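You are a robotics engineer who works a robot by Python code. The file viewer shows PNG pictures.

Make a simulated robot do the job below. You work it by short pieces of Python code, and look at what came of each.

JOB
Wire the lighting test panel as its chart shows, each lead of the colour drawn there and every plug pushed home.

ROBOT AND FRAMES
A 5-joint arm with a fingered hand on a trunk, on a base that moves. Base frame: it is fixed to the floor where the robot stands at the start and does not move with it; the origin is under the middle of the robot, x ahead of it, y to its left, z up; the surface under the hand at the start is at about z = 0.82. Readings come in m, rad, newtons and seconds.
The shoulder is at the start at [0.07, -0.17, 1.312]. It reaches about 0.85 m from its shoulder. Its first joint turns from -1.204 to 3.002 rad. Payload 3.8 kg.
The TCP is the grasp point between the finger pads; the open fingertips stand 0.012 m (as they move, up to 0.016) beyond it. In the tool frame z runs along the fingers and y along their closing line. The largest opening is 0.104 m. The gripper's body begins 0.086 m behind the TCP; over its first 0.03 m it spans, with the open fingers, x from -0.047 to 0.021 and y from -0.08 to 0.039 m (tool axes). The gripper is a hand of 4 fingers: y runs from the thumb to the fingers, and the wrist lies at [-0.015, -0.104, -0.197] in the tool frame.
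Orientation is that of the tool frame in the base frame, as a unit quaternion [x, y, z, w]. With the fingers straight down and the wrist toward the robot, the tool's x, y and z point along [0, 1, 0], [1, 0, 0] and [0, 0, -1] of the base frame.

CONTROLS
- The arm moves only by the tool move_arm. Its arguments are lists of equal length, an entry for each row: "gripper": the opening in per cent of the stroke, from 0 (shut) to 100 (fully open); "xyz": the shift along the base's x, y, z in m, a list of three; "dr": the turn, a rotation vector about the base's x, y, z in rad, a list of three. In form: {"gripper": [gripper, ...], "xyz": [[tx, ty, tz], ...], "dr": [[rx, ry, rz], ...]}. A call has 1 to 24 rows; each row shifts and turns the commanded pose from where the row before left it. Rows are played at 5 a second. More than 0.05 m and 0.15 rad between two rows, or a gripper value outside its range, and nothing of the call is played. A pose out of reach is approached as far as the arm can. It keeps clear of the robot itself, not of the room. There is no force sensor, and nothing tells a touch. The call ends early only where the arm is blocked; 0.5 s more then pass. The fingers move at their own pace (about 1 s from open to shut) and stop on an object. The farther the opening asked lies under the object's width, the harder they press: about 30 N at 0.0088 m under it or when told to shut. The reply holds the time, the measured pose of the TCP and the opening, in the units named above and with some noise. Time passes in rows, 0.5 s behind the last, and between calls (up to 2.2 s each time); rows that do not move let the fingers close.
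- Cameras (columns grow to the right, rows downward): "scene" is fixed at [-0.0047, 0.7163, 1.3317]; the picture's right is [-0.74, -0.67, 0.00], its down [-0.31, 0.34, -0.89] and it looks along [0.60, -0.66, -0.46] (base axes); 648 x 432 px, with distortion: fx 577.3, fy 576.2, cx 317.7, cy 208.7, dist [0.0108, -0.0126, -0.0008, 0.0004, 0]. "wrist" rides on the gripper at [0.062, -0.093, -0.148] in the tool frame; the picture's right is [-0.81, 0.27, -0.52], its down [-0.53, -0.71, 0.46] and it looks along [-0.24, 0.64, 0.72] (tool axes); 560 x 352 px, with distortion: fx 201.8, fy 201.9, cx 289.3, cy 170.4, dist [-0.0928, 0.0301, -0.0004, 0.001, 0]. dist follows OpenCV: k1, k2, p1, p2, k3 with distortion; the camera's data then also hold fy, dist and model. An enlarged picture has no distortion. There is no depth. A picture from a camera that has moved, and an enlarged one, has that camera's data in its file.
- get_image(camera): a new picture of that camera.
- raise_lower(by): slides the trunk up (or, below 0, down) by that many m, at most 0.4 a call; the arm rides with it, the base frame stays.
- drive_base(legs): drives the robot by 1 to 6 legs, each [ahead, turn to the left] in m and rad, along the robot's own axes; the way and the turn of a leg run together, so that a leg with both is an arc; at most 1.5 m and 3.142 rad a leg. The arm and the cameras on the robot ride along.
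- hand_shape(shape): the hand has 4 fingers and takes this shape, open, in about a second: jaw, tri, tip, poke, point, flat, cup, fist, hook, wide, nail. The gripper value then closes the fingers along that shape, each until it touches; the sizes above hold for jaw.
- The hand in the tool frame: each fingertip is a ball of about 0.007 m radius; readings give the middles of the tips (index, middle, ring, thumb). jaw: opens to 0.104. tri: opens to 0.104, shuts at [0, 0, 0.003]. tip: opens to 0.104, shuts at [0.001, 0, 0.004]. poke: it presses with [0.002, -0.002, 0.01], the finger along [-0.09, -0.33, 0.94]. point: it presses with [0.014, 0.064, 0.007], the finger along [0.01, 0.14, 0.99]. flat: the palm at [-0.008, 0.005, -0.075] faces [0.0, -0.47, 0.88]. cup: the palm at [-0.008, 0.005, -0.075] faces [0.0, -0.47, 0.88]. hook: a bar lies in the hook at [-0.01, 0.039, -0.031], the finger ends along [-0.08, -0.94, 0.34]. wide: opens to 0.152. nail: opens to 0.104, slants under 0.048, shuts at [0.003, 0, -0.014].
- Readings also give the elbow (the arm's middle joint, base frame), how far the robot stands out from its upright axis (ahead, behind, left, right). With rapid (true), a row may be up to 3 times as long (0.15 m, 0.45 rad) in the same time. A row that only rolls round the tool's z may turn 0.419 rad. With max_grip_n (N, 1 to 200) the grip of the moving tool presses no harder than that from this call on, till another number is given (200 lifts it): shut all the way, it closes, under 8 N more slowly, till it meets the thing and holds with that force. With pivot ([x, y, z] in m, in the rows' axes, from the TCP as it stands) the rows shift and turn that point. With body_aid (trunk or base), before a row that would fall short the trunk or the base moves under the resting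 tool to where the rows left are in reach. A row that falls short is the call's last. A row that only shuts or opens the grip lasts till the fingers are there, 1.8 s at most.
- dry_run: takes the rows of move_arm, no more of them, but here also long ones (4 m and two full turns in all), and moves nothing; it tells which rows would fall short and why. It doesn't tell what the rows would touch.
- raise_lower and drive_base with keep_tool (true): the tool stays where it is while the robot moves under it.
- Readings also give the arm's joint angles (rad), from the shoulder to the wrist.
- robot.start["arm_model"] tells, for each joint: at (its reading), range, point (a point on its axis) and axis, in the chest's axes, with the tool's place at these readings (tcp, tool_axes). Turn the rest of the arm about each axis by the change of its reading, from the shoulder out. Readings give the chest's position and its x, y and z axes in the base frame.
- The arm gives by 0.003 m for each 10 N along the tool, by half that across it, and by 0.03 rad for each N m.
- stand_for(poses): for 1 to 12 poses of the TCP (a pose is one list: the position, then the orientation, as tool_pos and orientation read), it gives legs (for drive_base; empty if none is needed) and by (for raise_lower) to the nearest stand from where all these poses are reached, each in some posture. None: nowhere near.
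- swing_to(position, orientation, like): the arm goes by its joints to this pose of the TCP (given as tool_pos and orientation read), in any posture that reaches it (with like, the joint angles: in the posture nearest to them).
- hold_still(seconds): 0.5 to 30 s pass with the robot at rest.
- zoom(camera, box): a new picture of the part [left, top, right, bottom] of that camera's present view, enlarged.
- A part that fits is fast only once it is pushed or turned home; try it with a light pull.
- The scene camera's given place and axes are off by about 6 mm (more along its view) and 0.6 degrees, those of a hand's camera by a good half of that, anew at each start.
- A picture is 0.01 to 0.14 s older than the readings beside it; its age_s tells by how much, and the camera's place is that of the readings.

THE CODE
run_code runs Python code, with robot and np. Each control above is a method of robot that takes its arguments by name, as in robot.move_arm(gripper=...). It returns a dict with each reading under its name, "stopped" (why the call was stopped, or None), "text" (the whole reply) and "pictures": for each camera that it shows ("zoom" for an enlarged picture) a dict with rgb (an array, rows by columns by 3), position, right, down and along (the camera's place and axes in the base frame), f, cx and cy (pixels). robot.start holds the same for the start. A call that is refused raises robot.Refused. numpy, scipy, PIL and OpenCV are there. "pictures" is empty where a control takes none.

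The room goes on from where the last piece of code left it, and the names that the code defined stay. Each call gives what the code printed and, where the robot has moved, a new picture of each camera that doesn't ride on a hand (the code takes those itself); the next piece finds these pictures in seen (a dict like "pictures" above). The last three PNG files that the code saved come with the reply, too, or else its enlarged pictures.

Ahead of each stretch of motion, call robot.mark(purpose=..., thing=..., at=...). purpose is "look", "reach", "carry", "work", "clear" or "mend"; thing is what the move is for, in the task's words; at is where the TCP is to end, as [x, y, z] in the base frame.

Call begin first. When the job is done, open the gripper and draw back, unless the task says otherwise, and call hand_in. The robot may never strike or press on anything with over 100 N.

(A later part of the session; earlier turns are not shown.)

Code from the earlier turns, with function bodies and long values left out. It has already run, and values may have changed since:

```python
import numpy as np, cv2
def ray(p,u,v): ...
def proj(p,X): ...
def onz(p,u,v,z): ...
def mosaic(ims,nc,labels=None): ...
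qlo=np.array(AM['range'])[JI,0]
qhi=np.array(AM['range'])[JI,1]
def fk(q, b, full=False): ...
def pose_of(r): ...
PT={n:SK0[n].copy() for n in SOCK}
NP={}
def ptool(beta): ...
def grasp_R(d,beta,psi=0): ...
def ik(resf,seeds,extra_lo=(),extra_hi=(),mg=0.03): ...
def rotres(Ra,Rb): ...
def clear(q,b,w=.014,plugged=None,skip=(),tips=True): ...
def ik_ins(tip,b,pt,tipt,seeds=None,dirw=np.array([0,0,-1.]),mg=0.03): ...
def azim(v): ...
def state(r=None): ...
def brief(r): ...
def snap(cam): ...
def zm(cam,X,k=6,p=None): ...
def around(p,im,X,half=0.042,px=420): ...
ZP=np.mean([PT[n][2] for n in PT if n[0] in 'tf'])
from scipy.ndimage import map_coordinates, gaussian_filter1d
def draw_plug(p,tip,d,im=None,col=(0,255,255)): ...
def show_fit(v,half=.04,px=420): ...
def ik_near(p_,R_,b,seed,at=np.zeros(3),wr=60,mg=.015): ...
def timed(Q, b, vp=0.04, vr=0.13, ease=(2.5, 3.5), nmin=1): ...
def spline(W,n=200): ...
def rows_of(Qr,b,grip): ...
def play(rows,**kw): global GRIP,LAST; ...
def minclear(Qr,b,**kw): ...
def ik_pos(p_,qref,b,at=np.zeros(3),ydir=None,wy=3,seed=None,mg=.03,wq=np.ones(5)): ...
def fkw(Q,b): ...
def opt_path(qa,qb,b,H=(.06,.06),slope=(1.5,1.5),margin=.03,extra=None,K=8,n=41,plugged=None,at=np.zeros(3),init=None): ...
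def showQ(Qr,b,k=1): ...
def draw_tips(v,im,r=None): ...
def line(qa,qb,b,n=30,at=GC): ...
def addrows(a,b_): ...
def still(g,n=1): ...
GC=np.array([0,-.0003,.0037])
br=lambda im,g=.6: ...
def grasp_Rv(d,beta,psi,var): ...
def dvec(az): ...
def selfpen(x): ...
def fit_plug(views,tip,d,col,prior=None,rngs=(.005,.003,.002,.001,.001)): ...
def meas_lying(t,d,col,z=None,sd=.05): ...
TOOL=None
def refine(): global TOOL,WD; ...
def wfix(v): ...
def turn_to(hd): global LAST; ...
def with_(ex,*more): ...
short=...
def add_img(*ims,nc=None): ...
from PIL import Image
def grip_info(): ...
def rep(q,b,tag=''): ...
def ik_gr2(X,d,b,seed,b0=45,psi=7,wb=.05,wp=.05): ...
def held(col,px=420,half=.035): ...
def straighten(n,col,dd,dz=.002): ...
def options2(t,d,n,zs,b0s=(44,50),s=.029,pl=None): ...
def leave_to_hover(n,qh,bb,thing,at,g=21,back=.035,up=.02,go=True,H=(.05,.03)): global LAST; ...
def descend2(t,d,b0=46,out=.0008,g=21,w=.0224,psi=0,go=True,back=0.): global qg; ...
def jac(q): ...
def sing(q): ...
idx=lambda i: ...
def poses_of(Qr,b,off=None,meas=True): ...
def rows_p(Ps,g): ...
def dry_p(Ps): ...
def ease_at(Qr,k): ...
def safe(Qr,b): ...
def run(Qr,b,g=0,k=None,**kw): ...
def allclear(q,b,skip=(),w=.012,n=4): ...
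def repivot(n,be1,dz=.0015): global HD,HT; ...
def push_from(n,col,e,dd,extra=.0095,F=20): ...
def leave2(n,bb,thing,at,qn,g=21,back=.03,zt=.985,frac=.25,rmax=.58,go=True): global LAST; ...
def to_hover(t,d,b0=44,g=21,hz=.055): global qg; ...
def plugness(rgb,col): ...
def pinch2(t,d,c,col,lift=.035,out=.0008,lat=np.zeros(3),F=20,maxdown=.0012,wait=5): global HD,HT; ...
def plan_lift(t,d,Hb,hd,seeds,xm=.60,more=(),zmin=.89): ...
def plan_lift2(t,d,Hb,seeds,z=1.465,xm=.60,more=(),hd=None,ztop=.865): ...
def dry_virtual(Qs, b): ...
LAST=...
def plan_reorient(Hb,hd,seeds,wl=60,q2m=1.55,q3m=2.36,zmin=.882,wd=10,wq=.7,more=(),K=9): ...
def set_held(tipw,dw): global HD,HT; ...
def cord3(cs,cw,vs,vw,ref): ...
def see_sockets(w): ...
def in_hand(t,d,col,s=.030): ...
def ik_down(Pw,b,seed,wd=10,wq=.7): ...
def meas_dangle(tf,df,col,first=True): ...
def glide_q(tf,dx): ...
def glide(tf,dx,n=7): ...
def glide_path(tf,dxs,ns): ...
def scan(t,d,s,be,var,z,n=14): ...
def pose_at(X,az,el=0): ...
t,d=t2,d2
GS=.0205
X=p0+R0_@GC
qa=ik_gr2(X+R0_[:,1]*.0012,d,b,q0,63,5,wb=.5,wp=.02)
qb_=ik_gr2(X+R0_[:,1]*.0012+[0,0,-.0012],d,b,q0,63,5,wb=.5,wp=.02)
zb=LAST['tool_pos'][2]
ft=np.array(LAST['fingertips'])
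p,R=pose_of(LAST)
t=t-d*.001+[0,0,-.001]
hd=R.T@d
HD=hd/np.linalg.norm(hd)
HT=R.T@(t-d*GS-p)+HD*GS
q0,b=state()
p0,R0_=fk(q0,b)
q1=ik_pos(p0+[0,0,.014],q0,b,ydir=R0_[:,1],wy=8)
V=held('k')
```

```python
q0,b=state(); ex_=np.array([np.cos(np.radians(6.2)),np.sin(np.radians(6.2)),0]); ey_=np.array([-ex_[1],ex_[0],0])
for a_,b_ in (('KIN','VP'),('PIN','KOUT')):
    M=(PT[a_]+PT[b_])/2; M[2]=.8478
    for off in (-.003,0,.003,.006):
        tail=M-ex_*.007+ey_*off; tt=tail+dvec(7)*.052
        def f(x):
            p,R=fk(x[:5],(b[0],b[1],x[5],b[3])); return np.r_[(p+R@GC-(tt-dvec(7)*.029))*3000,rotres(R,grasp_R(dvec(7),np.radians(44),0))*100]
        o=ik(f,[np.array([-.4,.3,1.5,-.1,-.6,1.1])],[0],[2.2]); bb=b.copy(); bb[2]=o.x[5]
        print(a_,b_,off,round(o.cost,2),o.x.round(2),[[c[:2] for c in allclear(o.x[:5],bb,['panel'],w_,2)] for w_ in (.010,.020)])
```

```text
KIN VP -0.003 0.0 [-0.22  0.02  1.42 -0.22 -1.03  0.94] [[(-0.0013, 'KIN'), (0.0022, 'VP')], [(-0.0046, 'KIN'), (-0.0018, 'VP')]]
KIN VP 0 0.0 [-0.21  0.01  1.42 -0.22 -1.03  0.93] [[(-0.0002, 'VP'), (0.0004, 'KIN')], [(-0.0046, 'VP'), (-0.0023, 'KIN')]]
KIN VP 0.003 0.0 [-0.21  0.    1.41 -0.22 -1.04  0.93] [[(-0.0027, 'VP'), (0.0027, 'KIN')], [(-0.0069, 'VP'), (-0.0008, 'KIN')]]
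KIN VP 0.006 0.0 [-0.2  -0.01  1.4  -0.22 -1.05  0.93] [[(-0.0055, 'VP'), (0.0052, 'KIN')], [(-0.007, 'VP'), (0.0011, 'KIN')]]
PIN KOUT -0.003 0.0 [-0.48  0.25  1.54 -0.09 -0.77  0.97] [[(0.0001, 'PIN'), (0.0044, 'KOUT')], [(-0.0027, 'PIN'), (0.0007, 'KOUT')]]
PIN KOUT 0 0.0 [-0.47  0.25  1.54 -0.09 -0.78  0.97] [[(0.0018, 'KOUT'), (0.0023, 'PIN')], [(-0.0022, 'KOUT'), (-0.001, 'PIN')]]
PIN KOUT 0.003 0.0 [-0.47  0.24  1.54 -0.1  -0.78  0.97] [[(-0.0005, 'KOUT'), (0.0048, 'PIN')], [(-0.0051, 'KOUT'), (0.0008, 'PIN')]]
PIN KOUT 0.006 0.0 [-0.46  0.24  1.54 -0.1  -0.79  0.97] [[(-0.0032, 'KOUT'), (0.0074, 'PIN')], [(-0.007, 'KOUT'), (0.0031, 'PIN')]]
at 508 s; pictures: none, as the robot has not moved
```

```python
V=held('k'); q0,b=state()
def ik_soft(Pw,b,seed,dw,wd=3,wy=6,wq=1.):
    def f(x):
        p,R=fk(x,b); return np.r_[(p-Pw)*1000,((R@HD)[2]-dw)*wd,R[2,1]*wy,np.maximum(0,np.abs(x-(qlo+qhi)/2)-(qhi-qlo)/2+.16)*60,(x-seed)*wq]
    return ik(f,[np.array(seed,float)]).x
W=[q0]
for P_,el in (([.41,.22,.92],.4),([.385,.21,1.0],.6),([.38,.205,1.08],.7),([.39,.20,1.15],.8),([.42,.19,1.20],.8)):
    W.append(ik_soft(np.array(P_),b,W[-1],el)); rep(W[-1],b)
vb=robot.zoom(camera='scene',box=[320,280,464,432])['pictures']['zoom']; add_img(br(vb['rgb'],.7))
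```

```text
refine ['KIN', 'VP', 'A', 'KOUT', 'B'] cost 3.3 tool-reading mm [ 0.4  0.5 -1.2]
held [-0.0182  0.0019  0.0127] [-0.9206  0.0283  0.3896] beta 67.1 out 1.7 s 22.9 y 0.3 [(37, 0.12, [0.0, -0.2]), (45, 0.18, [-0.0, 0.0])]
   out_GC 1.2
 [0.41 0.22 0.92] [-0.79  0.72  1.75  0.03 -0.39] d [0.66 0.66 0.34] y [-0.69  0.73  0.  ] (0.0549, 'KIN')
 [0.385 0.21  1.   ] [-0.99  1.06  1.72  0.62 -0.66] d [0.09 0.81 0.58] y [-0.99  0.15  0.  ] (0.1357, 'KIN')
 [0.38  0.205 1.08 ] [-0.99  1.19  1.56  1.19 -0.91] d [-0.14  0.53  0.84] y [-0.97 -0.23  0.02] (0.1592, 'RIGHT')
 [0.39 0.2  1.15] [-0.99  1.38  1.46  1.55 -0.99] d [-0.22  0.33  0.92] y [-0.86 -0.51  0.01] (0.1711, 'RIGHT')
 [0.42 0.19 1.2 ] [-0.99  1.51  1.33  1.84 -1.03] d [-0.23  0.23  0.94] y [-0.74 -0.67  0.01] (0.1815, 'chart')
at 508 s; pictures: m.png
```

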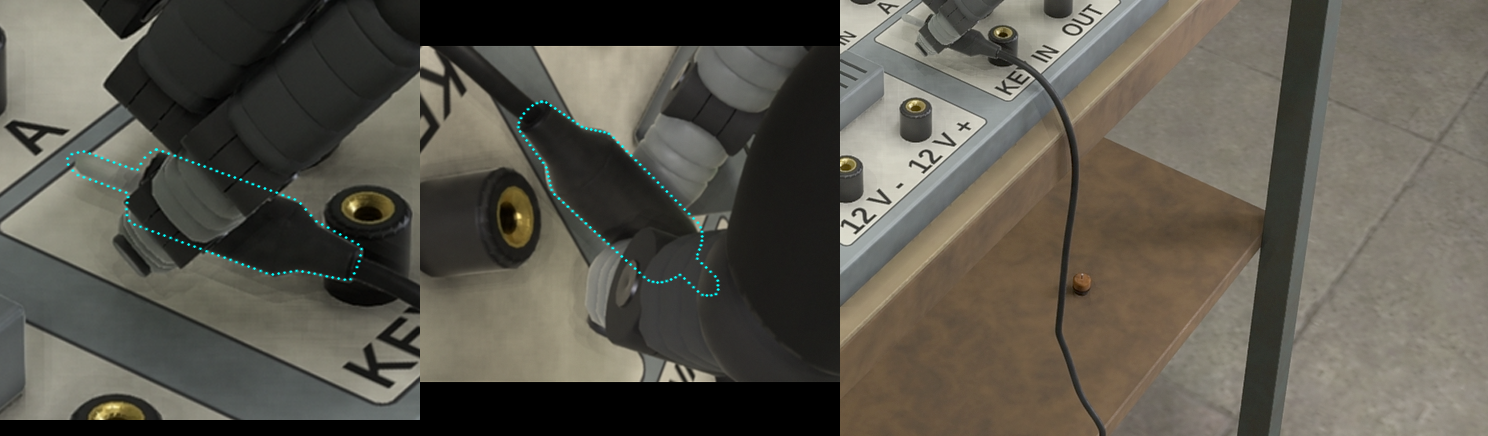

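```python
def ik_soft(Pw,b,seed,dw,wd=3,wy=6,wq=1.,mg=.10):
    def f(x):
        p,R=fk(x,b); return np.r_[(p-Pw)*1000,((R@HD)[2]-dw)*wd,R[2,1]*wy,np.maximum(0,np.abs(x-(qlo+qhi)/2)-(qhi-qlo)/2+mg)*60,(x-seed)*wq]
    return ik(f,[np.array(seed,float)]).x
W=[q0]
for P_,el in (([.408,.226,.915],.4),([.365,.225,.99],.6),([.342,.222,1.07],.7),([.342,.215,1.15],.8),([.385,.198,1.198],.8),([.452,.176,1.208],.8)):
    W.append(ik_soft(np.array(P_),b,W[-1],el)); rep(W[-1],b)
Qr=timed(spline(W),b,[.025,.03,.028,.025,.025],.13,(2,3)); pp,Rr,_=fkw(Qr,b); print(np.c_[pp,pp+Rr@(HT-HD*.052),Qr,Rr@HD].round(2)[::2],len(Qr),minclear(Qr[2:],b)); print(safe(Qr,b) is not None)
```

```text
[0.408 0.226 0.915] [-0.76  0.68  1.75  0.   -0.41] d [0.69 0.64 0.35] y [-0.66  0.75  0.  ] (0.0501, 'KIN')
 [0.365 0.225 0.99 ] [-0.95  0.93  1.84  0.37 -0.65] d [0.24 0.8  0.55] y [-0.95  0.32 -0.  ] (0.1291, 'KIN')
 [0.342 0.222 1.07 ] [-1.04  1.27  1.75  0.92 -0.84] d [-0.19  0.64  0.75] y [-0.97 -0.25  0.01] (0.1789, 'button')
 [0.342 0.215 1.15 ] [-1.04  1.49  1.64  1.39 -0.99] d [-0.29  0.36  0.89] y [-0.8  -0.6   0.01] (0.1898, 'RIGHT')
 [0.385 0.198 1.198] [-1.05  1.6   1.45  1.75 -1.07] d [-0.27  0.23  0.94] y [-0.68 -0.73  0.01] (0.2053, 'chart')
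 [0.452 0.176 1.208] [-1.    1.49  1.21  1.92 -1.3 ] d [-0.31  0.    0.95] y [-0.77 -0.6  -0.22] (0.162, 'chart')
[[ 0.43  0.23  0.86  0.4   0.22  0.86 -0.62  0.58  1.57 -0.09 -0.09  0.93  0.34  0.13]
 [ 0.43  0.23  0.88  0.4   0.21  0.87 -0.66  0.6   1.63 -0.08 -0.19  0.88  0.43  0.19]
 [ 0.41  0.23  0.91  0.39  0.21  0.89 -0.74  0.66  1.72 -0.02 -0.37  0.74  0.6   0.32]
 [ 0.4   0.23  0.94  0.38  0.21  0.92 -0.83  0.74  1.8   0.09 -0.51  0.55  0.72  0.42]
 [ 0.38  0.23  0.97  0.37  0.2   0.95 -0.91  0.86  1.84  0.26 -0.6   0.35  0.79  0.51]
 [ 0.36  0.22  1.    0.35  0.2   0.98 -0.98  0.99  1.84  0.46 -0.68  0.15  0.8   0.59]
 [ 0.35  0.22  1.03  0.35  0.2   1.01 -1.02  1.13  1.81  0.68 -0.76 -0.03  0.75  0.66]
 [ 0.34  0.22  1.07  0.35  0.21  1.04 -1.04  1.26  1.76  0.91 -0.84 -0.18  0.64  0.74]
 [ 0.34  0.22  1.11  0.34  0.21  1.08 -1.04  1.38  1.71  1.15 -0.92 -0.27  0.49  0.83]
 [ 0.34  0.21  1.16  0.35  0.21  1.13 -1.04  1.5   1.63  1.43 -0.99 -0.29  0.34  0.89]
 [ 0.37  0.2   1.19  0.38  0.19  1.16 -1.05  1.6   1.49  1.7  -1.04 -0.28  0.25  0.93]
 [ 0.42  0.19  1.21  0.42  0.19  1.18 -1.03  1.56  1.33  1.85 -1.17 -0.28  0.12  0.95]
 [ 0.45  0.18  1.21  0.45  0.18  1.18 -1.01  1.49  1.22  1.91 -1.29 -0.3   0.02  0.95]] 26 (0, 24, (0.0156, 'KIN', [0.0, -0.014, 0.003]))
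in reach with offset [0, 0, 0] 26
True
at 508 s; pictures: scene
```

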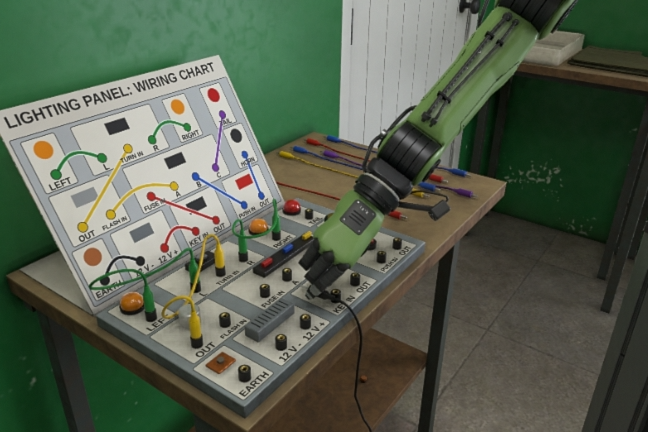

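```python
robot.mark(purpose='mend',thing='fallen black lead lifted clear of the table edge',at=[float(x) for x in pp[-1]])
ok=run(Qr,b,0,k=5); grip_info()
s=snap('scene'); w=snap('wrist'); Image.fromarray(mosaic([s['rgb'],w['rgb']],2)).save('m.png')
```

```text
in reach with offset [0, 0, 0] 28
t 509.9 stop None p [0.4035 0.2269 0.921 ] w 0.0098 q [-0.784  0.693  1.765  0.031 -0.445] b [-0.0004 -0.0011  1.416   1.4654] model err [ 0.3  0.8 -1.6] [-0.2  0.8 -1.7]
t 514.7 stop None p [0.4506 0.1763 1.2068] w 0.0117 q [-1.011  1.487  1.213  1.915 -1.307] b [-0.0001 -0.001   1.416   1.4654] model err [0.5 1.4 0.2] [ 1.7  1.2 -1.2]
t 514.7 w 0.0117 [ 0.9 11.4  3. ] [  1.3 -12.1   3.4] gap 23.5 dOUT -0.6
at 515 s; pictures: scene, m.png
```

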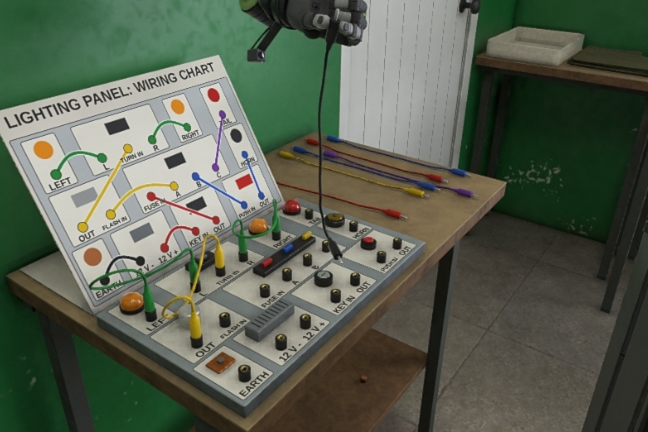

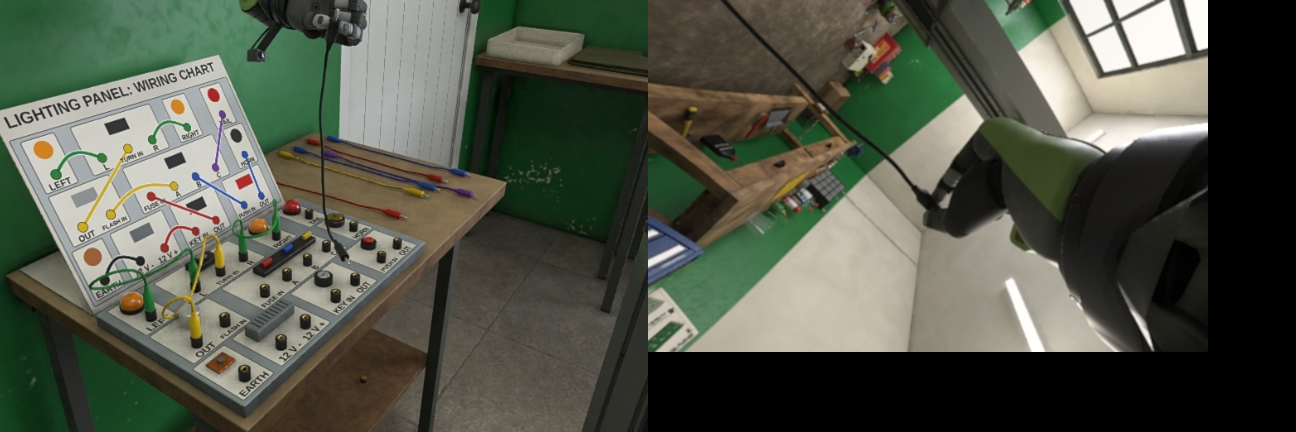

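```python
V=held('k'); a_=np.array(Image.open('m.png'))
for n,hds in (('EARTH',(1.0,1.4,1.6)),('VM',(1.0,1.4,1.8))):
  for hd in hds:
    o_=[]
    for be in (62,68,74,80):
        h=ptool(np.radians(be)); bb=np.array([0,0,hd,1.465]); o=ik_ins(PT[n]-[0,0,.009],bb,h,GC+h*.0225,[np.array([0,.3,1.3,-.3,1.4]),np.array([-.6,1.,1.4,.2,1.9])],mg=.05)
        c=clear(o.x,bb,.012,skip=[n]); o_.append('x' if o.cost>1 else '%d:%.0f%s'%(azim(fk(o.x,bb)[1][:,2]),c[0]*1000,c[1]))
    print(n,hd,o_)
p,R=pose_of(LAST); v=zm('scene',np.array([.44,.17,.89]),6); add_img(br(v['rgb'],.6))
```

```text
refine [] cost 0.4 tool-reading mm [ 0.1 -0.   0.3]
held [-0.016   0.0008  0.0147] [-0.8708  0.042   0.4899] beta 60.6 out 1.6 s 20.6 y 0.2 [(65, 0.21, [-0.3, 0.2]), (61, 0.19, [0.0, 0.1])]
   out_GC 1.7
EARTH 1.0 ['98:-1batt', '96:-6batt', '95:-9batt', 'x']
EARTH 1.4 ['115:4batt', '115:-2batt', '115:-9batt', '113:-19batt']
EARTH 1.6 ['128:6batt', '127:0batt', '125:-8batt', 'x']
VM 1.0 ['96:-4batt', '95:-6batt', '94:-8VP', '94:-12VP']
VM 1.4 ['118:-4batt', '118:-9batt', '117:-14batt', '116:-19batt']
VM 1.8 ['143:-3batt', '137:-8batt', 'x', 'x']
at 517 s; pictures: m.png
```

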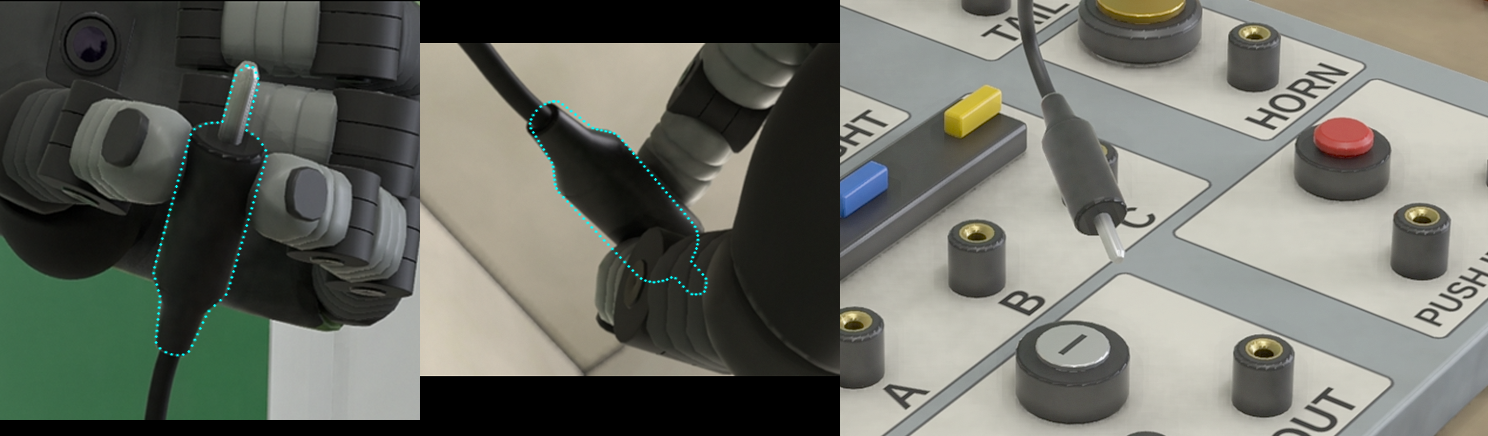

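```python
q0,b=state(); bb=b.copy(); bb[2]=.77; rep(q0,bb,'after turn'); p0,R0_=fk(q0,bb); print('tail',p0+R0_@(HT-HD*.052))
for n in ('r1','y2','b1'): a,dd=NP[n]; print(n,a,azim(dd))
def ik_lay(X,b,seed,az=8,waz=3):
    def f(x):
        p,R=fk(x,b); dd=R@HD; return np.r_[(p+R@GC-X)*1000,dd[2]*30,R[2,1]*20,(np.arctan2(dd[1],dd[0])-np.radians(az))*waz]
    return ik(f,[np.array(seed,float)],mg=.08)
for x_ in (.70,.74,.78):
    o=ik_lay(np.array([x_,-.105,.829]),bb,[-.3,.5,1.2,0,-.2]); rep(o.x,bb,'%.2f %.1f'%(x_,o.cost)); print('   ',allclear(o.x,bb,[],.02,3))
```

```text
after turn [ 0.465 -0.132  1.207] [-1.01  1.49  1.21  1.92 -1.31] d [-0.25  0.3   0.92] y [-0.98 -0.02 -0.21] (0.2906, 'table')
tail [ 0.4733 -0.136   1.1768]
r1 [ 0.4947 -0.0845  0.8257] -170.03418900622583
y2 [ 0.5109 -0.187   0.8257] -173.59902495170326
b1 [ 0.5096 -0.2266  0.8257] -174.52824725371437
0.70 4.5 [ 0.699 -0.103  0.832] [ 0.14  0.54  0.73 -0.24  0.01] d [ 0.66 -0.75  0.02] y [0.78 0.63 0.01] (0.0018, 'table')
    [(0.0018, 'table', [0.0, -0.017, 0.003]), (0.0581, 'chart', [0.008, 0.032, -0.078]), (0.073, 'panel', [0.008, 0.031, -0.07])]
0.74 13.2 [ 0.736 -0.103  0.835] [ 0.46  0.53  0.19  0.05 -0.12] d [ 0.64 -0.77  0.04] y [0.8  0.6  0.05] (0.0041, 'table')
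    [(0.0039, 'table', [0.0, -0.017, 0.003]), (0.0509, 'chart', [0.005, 0.025, -0.085]), (0.0842, 'horn', [0.066, -0.103, -0.16])]
0.78 487.8 [ 0.757 -0.102  0.854] [ 0.48  0.54  0.19  0.07 -0.18] d [ 0.66 -0.74  0.09] y [0.77 0.64 0.07] (0.0233, 'table')
    [(0.0231, 'table', [0.0, -0.017, 0.003]), (0.0487, 'chart', [0.005, 0.025, -0.085]), (0.0945, 'horn', [0.066, -0.103, -0.16])]
at 517 s; pictures: none, as the robot has not moved
```

```python
for z in (1.42,1.38):
  for hd in (.77,.62):
    bb=np.array([b[0],b[1],hd,z])
    for x_ in (.72,.76):
        o=ik_lay(np.array([x_,-.115,.829]),bb,[-.1,.5,1.0,0,-.2]); rep(o.x,bb,'%.2f %.2f %.2f %.1f'%(z,hd,x_,o.cost)); print('     ',[c[:2] for c in allclear(o.x,bb,['table'],.02,2)])
v=zm('scene',np.array([.44,.17,.89]),6); 
p,R=pose_of(LAST); tl=p+R@(HT-HD*.052); o_,dr=ray(v,280,260); o2,dr2=ray(v,208,95)
for y_ in (.15,.17,.19):
    s_=(y_-o2[1])/dr2[1]; B=o2+dr2*s_; ss=np.linspace(s_-.06,s_+.01,300); P_=o_+ss[:,None]*dr; i=np.argmin(np.abs(np.linalg.norm(P_-B,axis=1)-.052)); print('tail',B,'tip',P_[i],'held tail',tl)
```

```text
1.42 0.77 0.72 5.5 [ 0.719 -0.113  0.832] [ 0.09  0.61  0.93 -0.44  0.13] d [ 0.59 -0.81  0.02] y [0.83 0.56 0.02] (0.0017, 'table')
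      [(0.0611, 'chart'), (0.0862, 'horn')]
1.42 0.77 0.76 6.1 [ 0.759 -0.113  0.832] [ 0.34  0.59  0.58 -0.34  0.04] d [ 0.54 -0.84  0.02] y [0.86 0.5  0.01] (0.0018, 'table')
      [(0.0604, 'chart'), (0.0848, 'horn')]
1.42 0.62 0.72 5.4 [ 0.719 -0.113  0.832] [ 0.28  0.47  0.84 -0.45 -0.12] d [ 0.59 -0.81  0.02] y [0.83 0.56 0.01] (0.0017, 'table')
      [(0.0606, 'chart'), (0.0871, 'horn')]
1.42 0.62 0.76 5.6 [ 0.759 -0.113  0.832] [ 0.56  0.46  0.37 -0.25 -0.23] d [ 0.57 -0.82  0.01] y [0.85 0.53 0.  ] (0.0016, 'table')
      [(0.0601, 'chart'), (0.089, 'horn')]
1.38 0.77 0.72 6.2 [ 0.719 -0.113  0.832] [ 0.02  0.67  1.14 -0.62  0.24] d [ 0.55 -0.84  0.02] y [0.86 0.51 0.03] (0.0016, 'table')
      [(0.0608, 'chart'), (0.0793, 'horn')]
1.38 0.77 0.76 6.8 [ 0.759 -0.113  0.832] [ 0.22  0.64  0.89 -0.57  0.16] d [ 0.49 -0.87  0.02] y [0.89 0.45 0.02] (0.0017, 'table')
      [(0.0606, 'chart'), (0.0797, 'horn')]
1.38 0.62 0.72 5.8 [ 0.719 -0.113  0.832] [ 0.21  0.51  1.07 -0.64 -0.05] d [ 0.56 -0.83  0.02] y [0.85 0.52 0.01] (0.0017, 'table')
      [(0.0602, 'chart'), (0.0822, 'horn')]
1.38 0.62 0.76 6.1 [ 0.759 -0.113  0.832] [ 0.4   0.5   0.79 -0.54 -0.12] d [ 0.53 -0.85  0.02] y [0.87 0.5  0.  ] (0.0017, 'table')
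      [(0.0603, 'chart'), (0.0853, 'horn')]
tail [0.4955 0.15   0.8933] tip [0.4525 0.1712 0.8732] held tail [0.4596 0.1776 1.1769]
tail [0.4775 0.17   0.909 ] tip [0.4341 0.1927 0.8916] held tail [0.4596 0.1776 1.1769]
tail [0.4596 0.19   0.9247] tip [0.4159 0.2141 0.9098] held tail [0.4596 0.1776 1.1769]
at 517 s; pictures: 2226_zoom.png
```

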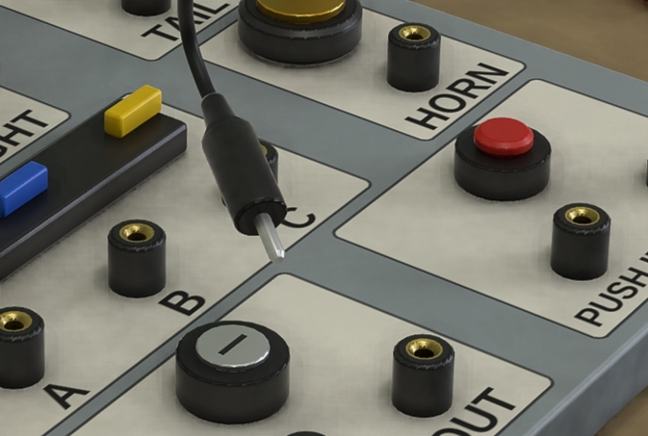

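```python
robot.mark(purpose='mend',thing='black lead laid back on the table for a fresh grip',at=[.76,-.115,.85])
turn_to(.745); grip_info()
ft=np.array(LAST['fingertips'])
if np.linalg.norm(ft[0]-ft[3])>.018:
    LAST=robot.raise_lower(by=-.082); brief(LAST); grip_info()
v=zm('scene',np.array([.48,-.14,.85]),5); Image.fromarray(br(v['rgb'],.7)).save('m.png')
```

```text
t 519.8 stop None p [ 0.4626 -0.148   1.2069] w 0.0128 q [-1.004  1.482  1.211  1.913 -1.3  ] b [0.0007 0.0004 0.7338 1.4637] model err [ 0.3 -1.3  2.2] [-0.2  0.2 -0.9]
t 519.8 w 0.0128 [ 0.9 11.4  3. ] [  0.2 -11.1   2.1] gap 22.5 dOUT 1.1
t 521.4 stop None p [ 0.4625 -0.1472  1.1246] w 0.0128 q [-1.     1.482  1.21   1.915 -1.299] b [ 0.0003 -0.0001  0.734   1.3826] model err [-0.2 -0.5  0.1] [-0.8  2.1 -3.4]
t 521.4 w 0.0128 [ 0.9 11.4  3. ] [  0.2 -11.1   2.1] gap 22.5 dOUT 1.1
at 521 s; pictures: scene, m.png
```

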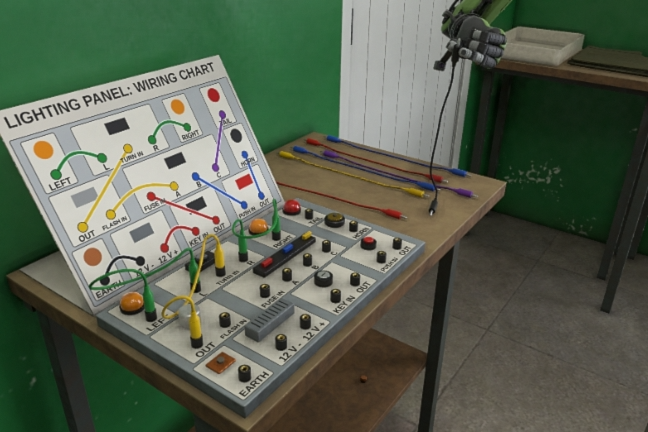

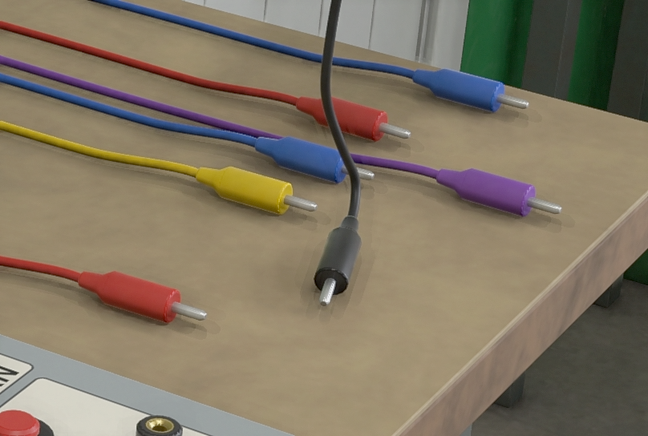

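```python
tipB=onz(v,324,303,.823); tailB=onz(v,351,220,.836); print(tipB,tailB,np.linalg.norm(tipB-tailB),azim(tipB-tailB))
q0,b=state(); p0,R0_=fk(q0,b); tl0=p0+R0_@(HT-HD*.052); T=np.r_[tailB[:2],.828]; r0=np.linalg.norm(tl0-T); print(tl0,r0)
def ik_tail(X,b,seed,el,waz=0,wel=6):
    def f(x):
        p,R=fk(x,b); dd=R@HD; return np.r_[(p+R@(HT-HD*.052)-X)*1000,(dd[2]-np.sin(el))*wel,R[2,1]*5,(x-seed)*1.,np.maximum(0,np.abs(x-(qlo+qhi)/2)-(qhi-qlo)/2+.12)*60]
    return ik(f,[np.array(seed,float)]).x
W=[q0]
for ph,r,el in ((14,.258,58),(30,.262,48),(48,.280,36),(66,.290,26),(80,.286,20),(89.3,.280,16)):
    X=T+r*np.array([np.sin(np.radians(ph))*np.cos(np.radians(6)),np.sin(np.radians(ph))*np.sin(np.radians(6)),np.cos(np.radians(ph))]); W.append(ik_tail(X,b,W[-1],np.radians(el),wel=6 if ph<80 else 15)); rep(W[-1],b,str(ph))
Qr=timed(spline(W),b,[.03,.032,.03,.02],.14,(2,3.5)); pp,Rr,_=fkw(Qr,b); tl=pp+Rr@(HT-HD*.052); print(np.c_[tl,np.linalg.norm(tl-T,axis=1),Qr,Rr@HD].round(2)[::2],len(Qr),minclear(Qr,b),allclear(Qr[-1],b,[],.02)); print(safe(Qr,b) is not None)
```

```text
[ 0.4692 -0.1278  0.823 ] [ 0.4857 -0.1701  0.836 ] 0.04724977622259624 111.29616879800642
[ 0.4705 -0.1514  1.0947] 0.26774169159625194
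14 [ 0.549 -0.151  1.107] [-0.73  1.37  1.03  1.8  -0.74] d [0.08 0.54 0.84] y [-0.96  0.27 -0.04] (0.2115, 'table')
30 [ 0.624 -0.142  1.081] [-0.59  1.33  1.    1.49 -0.49] d [0.32 0.58 0.75] y [-0.83  0.55 -0.01] (0.2086, 'table')
48 [ 0.711 -0.137  1.038] [-0.49  1.27  1.11  0.92 -0.23] d [0.67 0.42 0.61] y [-0.49  0.87  0.  ] (0.1629, 'chart')
66 [ 0.773 -0.148  0.966] [-0.24  0.99  1.22  0.11 -0.12] d [ 0.84 -0.18  0.51] y [0.22 0.97 0.08] (0.1252, 'chart')
80 [ 0.787 -0.157  0.893] [ 0.06  0.76  1.03 -0.29 -0.16] d [ 0.74 -0.58  0.35] y [0.64 0.77 0.04] (0.0629, 'table')
89.3 [ 0.785 -0.16   0.845] [ 0.22  0.67  0.76 -0.25 -0.21] d [ 0.71 -0.65  0.28] y [0.71 0.7  0.  ] (0.0146, 'table')
[[ 0.47 -0.15  1.09  0.27 -1.    1.48  1.21  1.92 -1.3  -0.24  0.3   0.92]
 [ 0.49 -0.16  1.09  0.26 -0.91  1.44  1.14  1.9  -1.11 -0.15  0.4   0.9 ]
 [ 0.54 -0.16  1.08  0.26 -0.74  1.38  1.03  1.81 -0.77  0.06  0.53  0.85]
 [ 0.59 -0.16  1.06  0.26 -0.63  1.34  1.    1.6  -0.56  0.24  0.58  0.78]
 [ 0.64 -0.15  1.04  0.27 -0.55  1.32  1.02  1.33 -0.4   0.44  0.56  0.7 ]
 [ 0.68 -0.15  1.02  0.28 -0.51  1.29  1.09  1.02 -0.27  0.62  0.47  0.63]
 [ 0.71 -0.14  1.    0.28 -0.45  1.22  1.17  0.7  -0.17  0.76  0.29  0.58]
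 [ 0.73 -0.14  0.97  0.29 -0.36  1.12  1.22  0.4  -0.13  0.83  0.06  0.55]
 [ 0.75 -0.14  0.95  0.29 -0.24  1.    1.22  0.12 -0.12  0.84 -0.17  0.51]
 [ 0.76 -0.14  0.92  0.29 -0.1   0.88  1.17 -0.13 -0.13  0.8  -0.4   0.44]
 [ 0.77 -0.14  0.88  0.29  0.07  0.75  1.02 -0.3  -0.16  0.74 -0.58  0.34]
 [ 0.77 -0.14  0.84  0.28  0.18  0.69  0.83 -0.27 -0.2   0.71 -0.64  0.29]
 [ 0.76 -0.14  0.83  0.28  0.22  0.67  0.76 -0.25 -0.21  0.71 -0.65  0.28]] 25 (24, 25, (0.0146, 'table', [0.001, 0.014, 0.004])) [(0.0146, 'table', [0.001, 0.016, 0.004]), (0.097, 'chart', [0.005, 0.025, -0.085]), (0.1181, 'panel', [0.066, -0.103, -0.16]), (0.1283, 'horn', [0.066, -0.103, -0.16])]
in reach with offset [0, 0, 0] 25
True
at 521 s; pictures: scene
```

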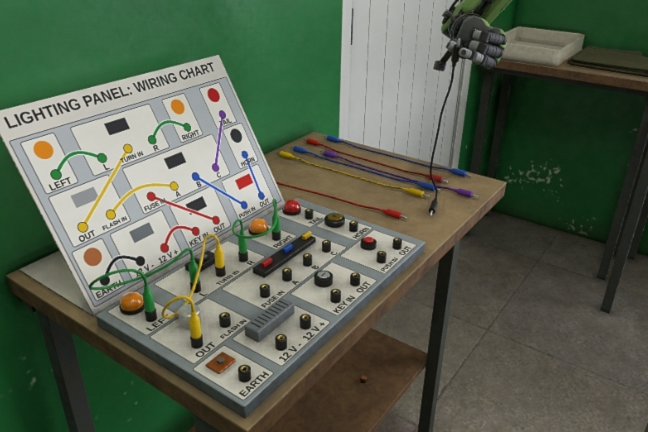

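```python
W=[q0]
for ph,r,el in ((14,.258,58),(30,.264,48),(48,.283,36),(66,.293,26),(80,.286,16),(90,.278,9)):
    X=T+r*np.array([np.sin(np.radians(ph))*np.cos(np.radians(14)),np.sin(np.radians(ph))*np.sin(np.radians(14)),np.cos(np.radians(ph))]); W.append(ik_tail(X,b,W[-1],np.radians(el),wel=6 if ph<80 else 20))
rep(W[-1],b)
Qr=timed(spline(W),b,[.03,.033,.032,.022],.145,(2,3.5)); print(len(Qr),minclear(Qr,b),allclear(Qr[-1],b,[],.02))
if minclear(Qr,b)[2][0]>.003 and run(Qr,b,0):
    grip_info(); v=zm('scene',np.array([.62,-.14,.83]),2.6); v2=zm('scene',np.array([.49,-.15,.83]),6); Image.fromarray(mosaic([br(v['rgb'],.7),br(v2['rgb'],.7)],2)).save('m.png')
```

```text
[ 0.775 -0.125  0.838] [ 0.26  0.62  0.81 -0.41 -0.11] d [ 0.64 -0.75  0.16] y [0.79 0.62 0.01] (0.0074, 'table')
25 (24, 25, (0.0074, 'table', [0.001, 0.014, 0.004])) [(0.0074, 'table', [0.001, 0.016, 0.004]), (0.0661, 'chart', [0.005, 0.025, -0.085]), (0.0874, 'panel', [0.066, -0.103, -0.16]), (0.0925, 'horn', [0.066, -0.103, -0.16])]
in reach with offset [0, 0, 0] 25
t 526.6 stop None p [ 0.7733 -0.1252  0.8375] w 0.0134 q [ 0.26   0.62   0.803 -0.396 -0.112] b [ 0.0006 -0.0007  0.734   1.3852] model err [-1.1 -0.1 -0.9] [ 0.   2.2 -1.5]
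t 526.6 w 0.0134 [ 1.9 10.9  2.3] [  1.4 -11.2   2.4] gap 22.1 dOUT 0.3
at 527 s; pictures: scene, m.png
```

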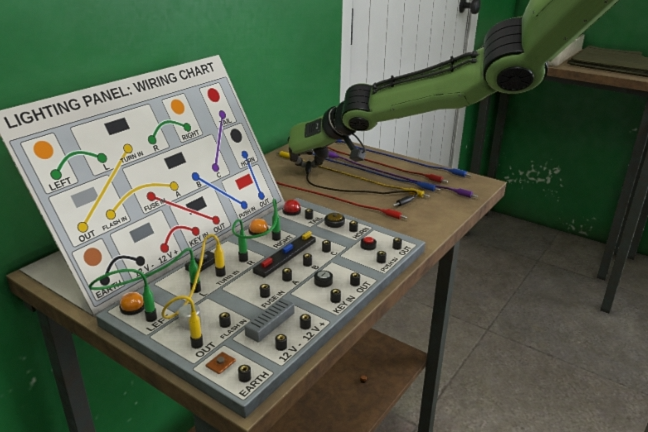

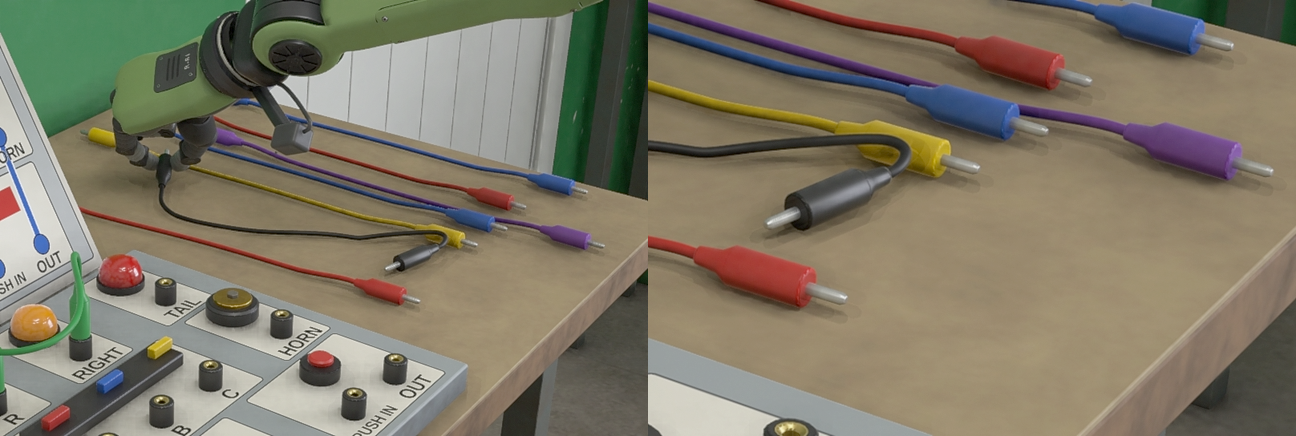

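```python
A=onz(v2,118,225,ZP); B=onz(v2,240,175,ZP+.002); d=(A-B)/np.linalg.norm(A-B); 
vv=zm('scene',A-d*.026,6); tB,dB,info=fit_plug([vv],A,d,'k',lambda t,d:np.array([((t-d*.014)[2]-ZP)/.0002,d[2]/.08]),rngs=(.002,.0015,.001,.001)); print(tB,azim(dB),np.degrees(np.arcsin(dB[2])),info); Image.fromarray(show_fit(vv,.05,400)).save('m.png')
q0,b=state()
for var in (1,):
    for be in (40,46):
        for z in (1.45,1.385,1.3):
            for x in scan(tB,dB,.030,be,var,z,12):
                bb=np.array([b[0],b[1],x[5],z]); print(var,be,z,x.round(2),[c[:2] for c in allclear(x[:5],bb,[],.02,2)])
```

```text
[ 0.5397 -0.109   0.8254] 79.18133714200448 -2.6293640511146275 [(119, 0.17, [0.0, 0.0])]
1 40 1.3 [-1.1   0.59  0.26  1.67 -1.03  1.71 -0.33] [(-0.0048, 'table'), (0.1239, 'panel')]
1 46 1.3 [-1.1   0.51  0.16  1.67 -0.96  1.82 -0.33] [(-0.0048, 'table'), (0.1229, 'panel')]
at 527 s; pictures: m.png
```

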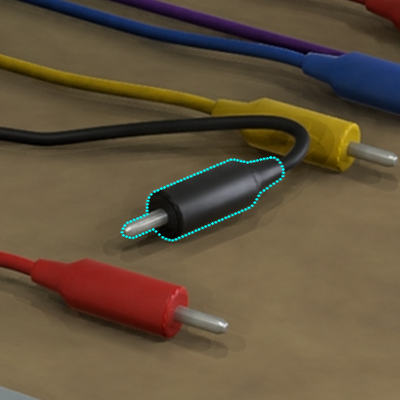

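```python
for az in (110,130,150,170):
    dd=dvec(az); tt=np.array([.535,-.145,ZP])+dd*.03
    for z in (1.385,1.25,1.12):
        for x in scan(tt,dd,.030,45,1,z,8):
            bb=np.array([b[0],b[1],x[5],z]); print(az,z,x.round(2),[c[:2] for c in allclear(x[:5],bb,[],.02,2)])
V=held('k'); p,R=TOOL; print('A tip',p+R@HT,azim(R@HD),np.degrees(np.arcsin((R@HD)[2])))
```

```text
110 1.12 [-1.1   2.45  1.33  1.32 -0.92  0.35 -0.33] [(-0.0054, 'table'), (0.1302, 'panel')]
refine [] cost 0.1 tool-reading mm [0.6 0.1 0. ]
held [-0.017   0.0007  0.0136] [-0.8891  0.0096  0.4575] beta 62.8 out 1.5 s 21.7 y 0.7 [(74, 0.14, [-0.5, -0.1]), (63, 0.14, [0.0, -0.0])]
   out_GC 1.1
A tip [ 0.7879 -0.1417  0.8373] -51.32505182431729 10.959855615723326
at 527 s; pictures: m.png
```

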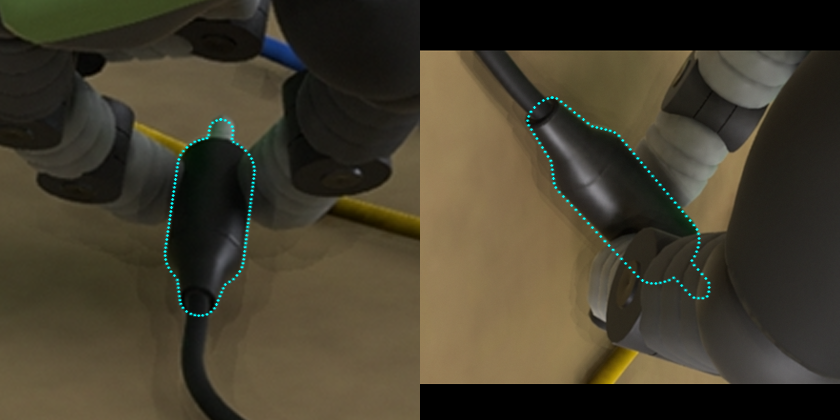

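```python
def pick_opts(X,dd,zs,be=45,seeds=None,wpsi=.08):
    out=[]
    for z in zs:
        def f(x):
            p,R=fk(x[:5],(b[0],b[1],x[5],z)); return np.r_[(p+R@GC-X)*1000,rotres(R,grasp_Rv(dd,x[7],x[6],1))*200,x[6]/wpsi,(x[7]-np.radians(be))/.05]
        o=ik(f,seeds or [np.r_[.5,.54,.4,-1.83,1.54,h,0,np.radians(be)] for h in (.2,.8)],[-1.2,-.4,.5],[2.4,.4,1.3],mg=.05); out.append('%.2f: %.1f %s psi %.0f be %.0f'%(z,o.cost,o.x[:6].round(2),*np.degrees(o.x[6:])))
    return out
for az in (130,150,165,180,195):
    X=np.array([.532,-.160,ZP+.002])+dvec(az)*.022; print(az,X.round(3),pick_opts(X,dvec(az),(1.385,1.30)))
```

```text
130 [ 0.518 -0.143  0.828] ['1.39: 35.0 [ 0.91  0.05  0.16 -1.63  2.31  0.09] psi -12 be 68', '1.30: 14.0 [ 1.04  0.05  0.14 -1.92  2.26  0.08] psi -5 be 60']
150 [ 0.513 -0.149  0.828] ['1.39: 11.7 [ 0.86  0.31  0.08 -1.7   1.97  0.41] psi -5 be 58', '1.30: 1.5 [ 0.99  0.3   0.08 -1.96  1.78  0.34] psi -8 be 45']
165 [ 0.511 -0.154  0.828] ['1.39: 2.2 [ 0.76  0.47  0.08 -1.72  1.73  0.63] psi -2 be 51', '1.30: 11.4 [ 0.91  0.47  0.08 -1.96  1.39  0.53] psi -14 be 35']
180 [ 0.51  -0.16   0.828] ['1.39: 0.0 [ 0.52  0.53  0.39 -1.86  1.55  0.76] psi -0 be 45', '1.30: 46.2 [ 0.8   0.55  0.18 -1.96  1.04  0.64] psi -23 be 29']
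195 [ 0.511 -0.166  0.828] ['1.39: 0.0 [ 0.26  0.56  0.8  -1.95  1.44  0.82] psi -0 be 45', '1.30: 59.6 [ 0.3   0.77  0.08 -1.94  1.45  1.23] psi 23 be 29']
at 527 s; pictures: none, as the robot has not moved
```

```python
q0,b=state(); p0,R0_=fk(q0,b); qd=ik_pos(p0+[0,0,-.004],q0,b)
def pick_pose(X,az,seed,be=45):
    def f(x):
        p,R=fk(x[:5],b); return np.r_[(p+R@GC-X)*3000,rotres(R,grasp_R(dvec(x[7]),x[5],x[6]))*100,(x[5]-np.radians(be))/.15,x[6]/.05,(x[7]-az)/8]
    o=ik(f,[np.r_[seed,np.radians(be),0,az]],[.4,-.6,90],[1.3,.6,300],mg=.05); print(X.round(3),o.x[:5].round(2),np.degrees(o.x[5:7]).round(0),o.x[7].round(0),round(o.cost,1)); return o.x[:5]
sdp=np.array([.6,.53,.3,-1.8,1.6]); zP=ZP+.004
P1=[np.array([.560,-.128,zP+.035]),np.array([.560,-.128,zP]),np.array([.535,-.126,zP]),np.array([.513,-.130,zP]),np.array([.497,-.142,zP])]
QP=[pick_pose(X,185,sdp) for X in P1]
for q in QP: print(allclear(q,b,[],0.0,2))
```

```text
[ 0.56  -0.128  0.865] [ 0.57  0.54  0.57 -1.96  1.6 ] [53. -2.] 179.0 1.0
[ 0.56  -0.128  0.83 ] [ 0.52  0.51  0.57 -1.83  1.67] [58. -2.] 180.0 1.7
[ 0.535 -0.126  0.83 ] [ 0.49  0.49  0.6  -1.91  1.64] [53. -1.] 181.0 0.7
[ 0.513 -0.13   0.83 ] [ 0.46  0.48  0.61 -1.96  1.6 ] [48. -1.] 181.0 0.3
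[ 0.497 -0.142  0.83 ] [ 0.48  0.49  0.51 -1.96  1.56] [44. -1.] 180.0 0.2
[(0.0374, 'table', [0.001, 0.006, 0.004]), (0.045, 'chart', [0.066, -0.103, -0.16])]
[(0.0024, 'table', [0.001, 0.006, 0.004]), (0.0418, 'chart', [0.066, -0.103, -0.16])]
[(0.0025, 'table', [0.001, 0.006, 0.004]), (0.0445, 'chart', [0.066, -0.103, -0.16])]
[(0.0025, 'table', [0.001, 0.006, 0.004]), (0.0503, 'chart', [0.066, -0.103, -0.16])]
[(0.0025, 'table', [0.001, 0.006, 0.004]), (0.0527, 'panel', [0.066, -0.103, -0.16])]
at 527 s; pictures: none, as the robot has not moved
```

```python
q0,b=state(); p0,R0_=fk(q0,b); qd=ik_pos(p0+[0,0,-.0035],q0,b); qr=ik_pos(p0-R0_[:,2]*.025+[0,0,.015],q0,b)
Q=opt_path(qr,QP[0],b,H=(.06,.04),slope=(1,1),margin=.05,extra=with_(short,lambda t,Q,p,R:selfpen(Q)*60)); Q=np.r_[spline([qd,qr],30),Q[1:]]; Q=gaussian_filter1d(Q,5,axis=0,mode='nearest'); Q[0]=qd; Q[-1]=QP[0]
Qr=timed(Q,b,[.025,.045,.045,.045,.04],.148,(2,2.5)); showQ(Qr,b,3); mc=minclear(Qr[3:],b,w=.02); print(len(Qr),mc)
if mc[2][0]>.015 and safe(np.r_[[q0],Qr[1:]],b) is not None:
    robot.mark(purpose='mend',thing='black lead let go on the table; fingertips to its front plug, to turn it',at=[float(x) for x in P1[1]])
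    play(addrows(rows_of(np.array([q0,qd]),b,0),still(20,1)))
    Ps=safe(Qr,b); g=np.interp(np.arange(len(Ps)-1),[0,5,10],[20,20,1])
    if len(Ps)>25:
        Qe,k=ease_at(Qr,len(Qr)//2); Ps=safe(Qe,b); g=np.interp(np.arange(len(Ps)-1),[0,5,10],[20,20,1]); play(rows_p(Ps[:k+1],g[:k])); play(rows_p(Ps[k:],g[k:]))
    else: play(rows_p(Ps,g))
    tB,dB=meas_lying(tB,dB,'k',z=ZP); w=snap('wrist'); add_img(br(zm('scene',np.array([.62,-.14,.83]),2.6)['rgb'],.7))
```

```text
[[ 0.774 -0.125  0.835  0.272  0.615  0.777 -0.383 -0.112]
 [ 0.763 -0.115  0.875  0.139  0.666  1.092 -0.576 -0.052]
 [ 0.748 -0.12   0.89   0.244  0.659  1.111 -0.955  0.208]
 [ 0.727 -0.125  0.909  0.356  0.656  1.079 -1.284  0.467]
 [ 0.695 -0.131  0.917  0.447  0.647  0.994 -1.553  0.737]
 [ 0.65  -0.139  0.911  0.509  0.63   0.862 -1.771  1.021]
 [ 0.599 -0.145  0.898  0.551  0.601  0.695 -1.938  1.336]
 [ 0.562 -0.128  0.868  0.568  0.535  0.565 -1.957  1.605]]
22 (18, 19, (0.0371, 'table', [0.001, 0.016, 0.004]))
in reach with offset [0, 0, 0] 22
t 528.2 stop None p [ 0.773  -0.1244  0.8334] w 0.0223 q [ 0.272  0.614  0.775 -0.384 -0.113] b [ 0.0007 -0.0007  0.734   1.3852] model err [-0.6  1.  -0.3] [-1.8 -1.3  1.3]
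in reach with offset [0, 0, 0] 22
t 532.8 stop None p [ 0.5632 -0.1276  0.8685] w 0.0 q [ 0.574  0.538  0.553 -1.955  1.6  ] b [ 0.0007 -0.0008  0.734   1.3852] model err [ 0.6  2.2 -0.5] [ 2.1 -0.5  2.6]
lying [ 0.5295 -0.1124  0.8266] az 94.6 el 0.0 moved [-10.1  -3.5   1.1] [(36, 0.12, [-0.0, -0.0]), (17, 0.37, [0.1, 0.1])]
at 533 s; pictures: scene, m.png
```

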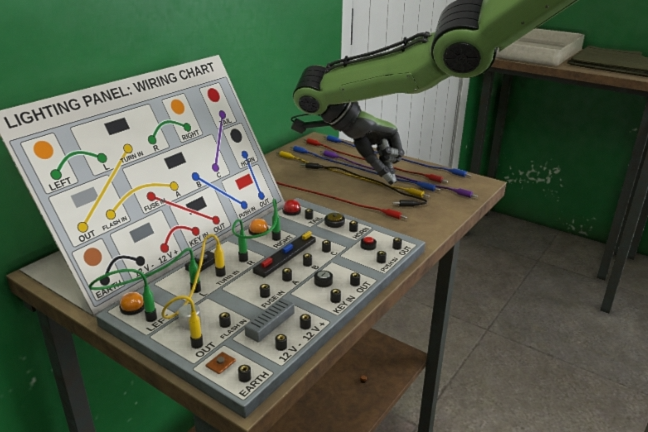

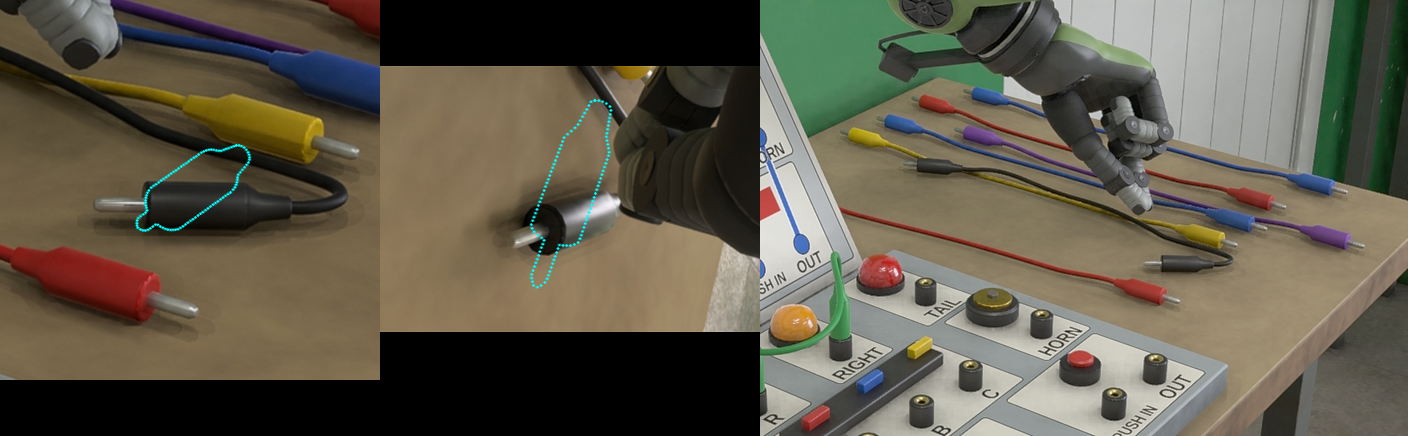

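```python
v=zm('scene',np.array([.52,-.13,.826]),6); u0=proj(v,tB-dB*.026); 
sc=lambda px_:(np.array(px_)-190)*(.05*v['f']/((tB-dB*.026-v['position'])@v['along']))/190+u0
A=onz(v,*sc((95,205)),ZP); B=onz(v,*sc((290,207)),ZP); d=(A-B)/np.linalg.norm(A-B); tB,dB=meas_lying(A,d,'k',z=ZP); print('tail',tB-dB*.052)
q0,b=state(); X=tB-dB*.03+[0,0,.002]
for o in pick_opts(X,dB,(1.465,1.385,1.30,1.2),45,[np.r_[-.9,.7,1.2,.6,-.6,h,0,.8] for h in (1.0,1.5)]): print(o)
```

```text
lying [ 0.5459 -0.1152  0.8263] az 41.7 el 0.1 moved [ 0.6 -0.2  0.2] [(115, 0.3, [-0.0, 0.0]), (58, 0.16, [0.3, 0.0])]
tail [ 0.5071 -0.1498  0.8262]
1.47: 6.4 [-0.74  0.56  0.39  1.1  -0.68  1.44] psi -16 be 46
1.39: 0.0 [-0.92  0.82  0.86  1.12 -0.46  1.18] psi -0 be 45
1.30: 0.0 [-0.98  1.28  1.44  0.78 -0.32  0.77] psi 0 be 45
1.20: 0.0 [-0.86  1.66  1.72  0.66 -0.12  0.49] psi 0 be 45
at 533 s; pictures: m.png
```

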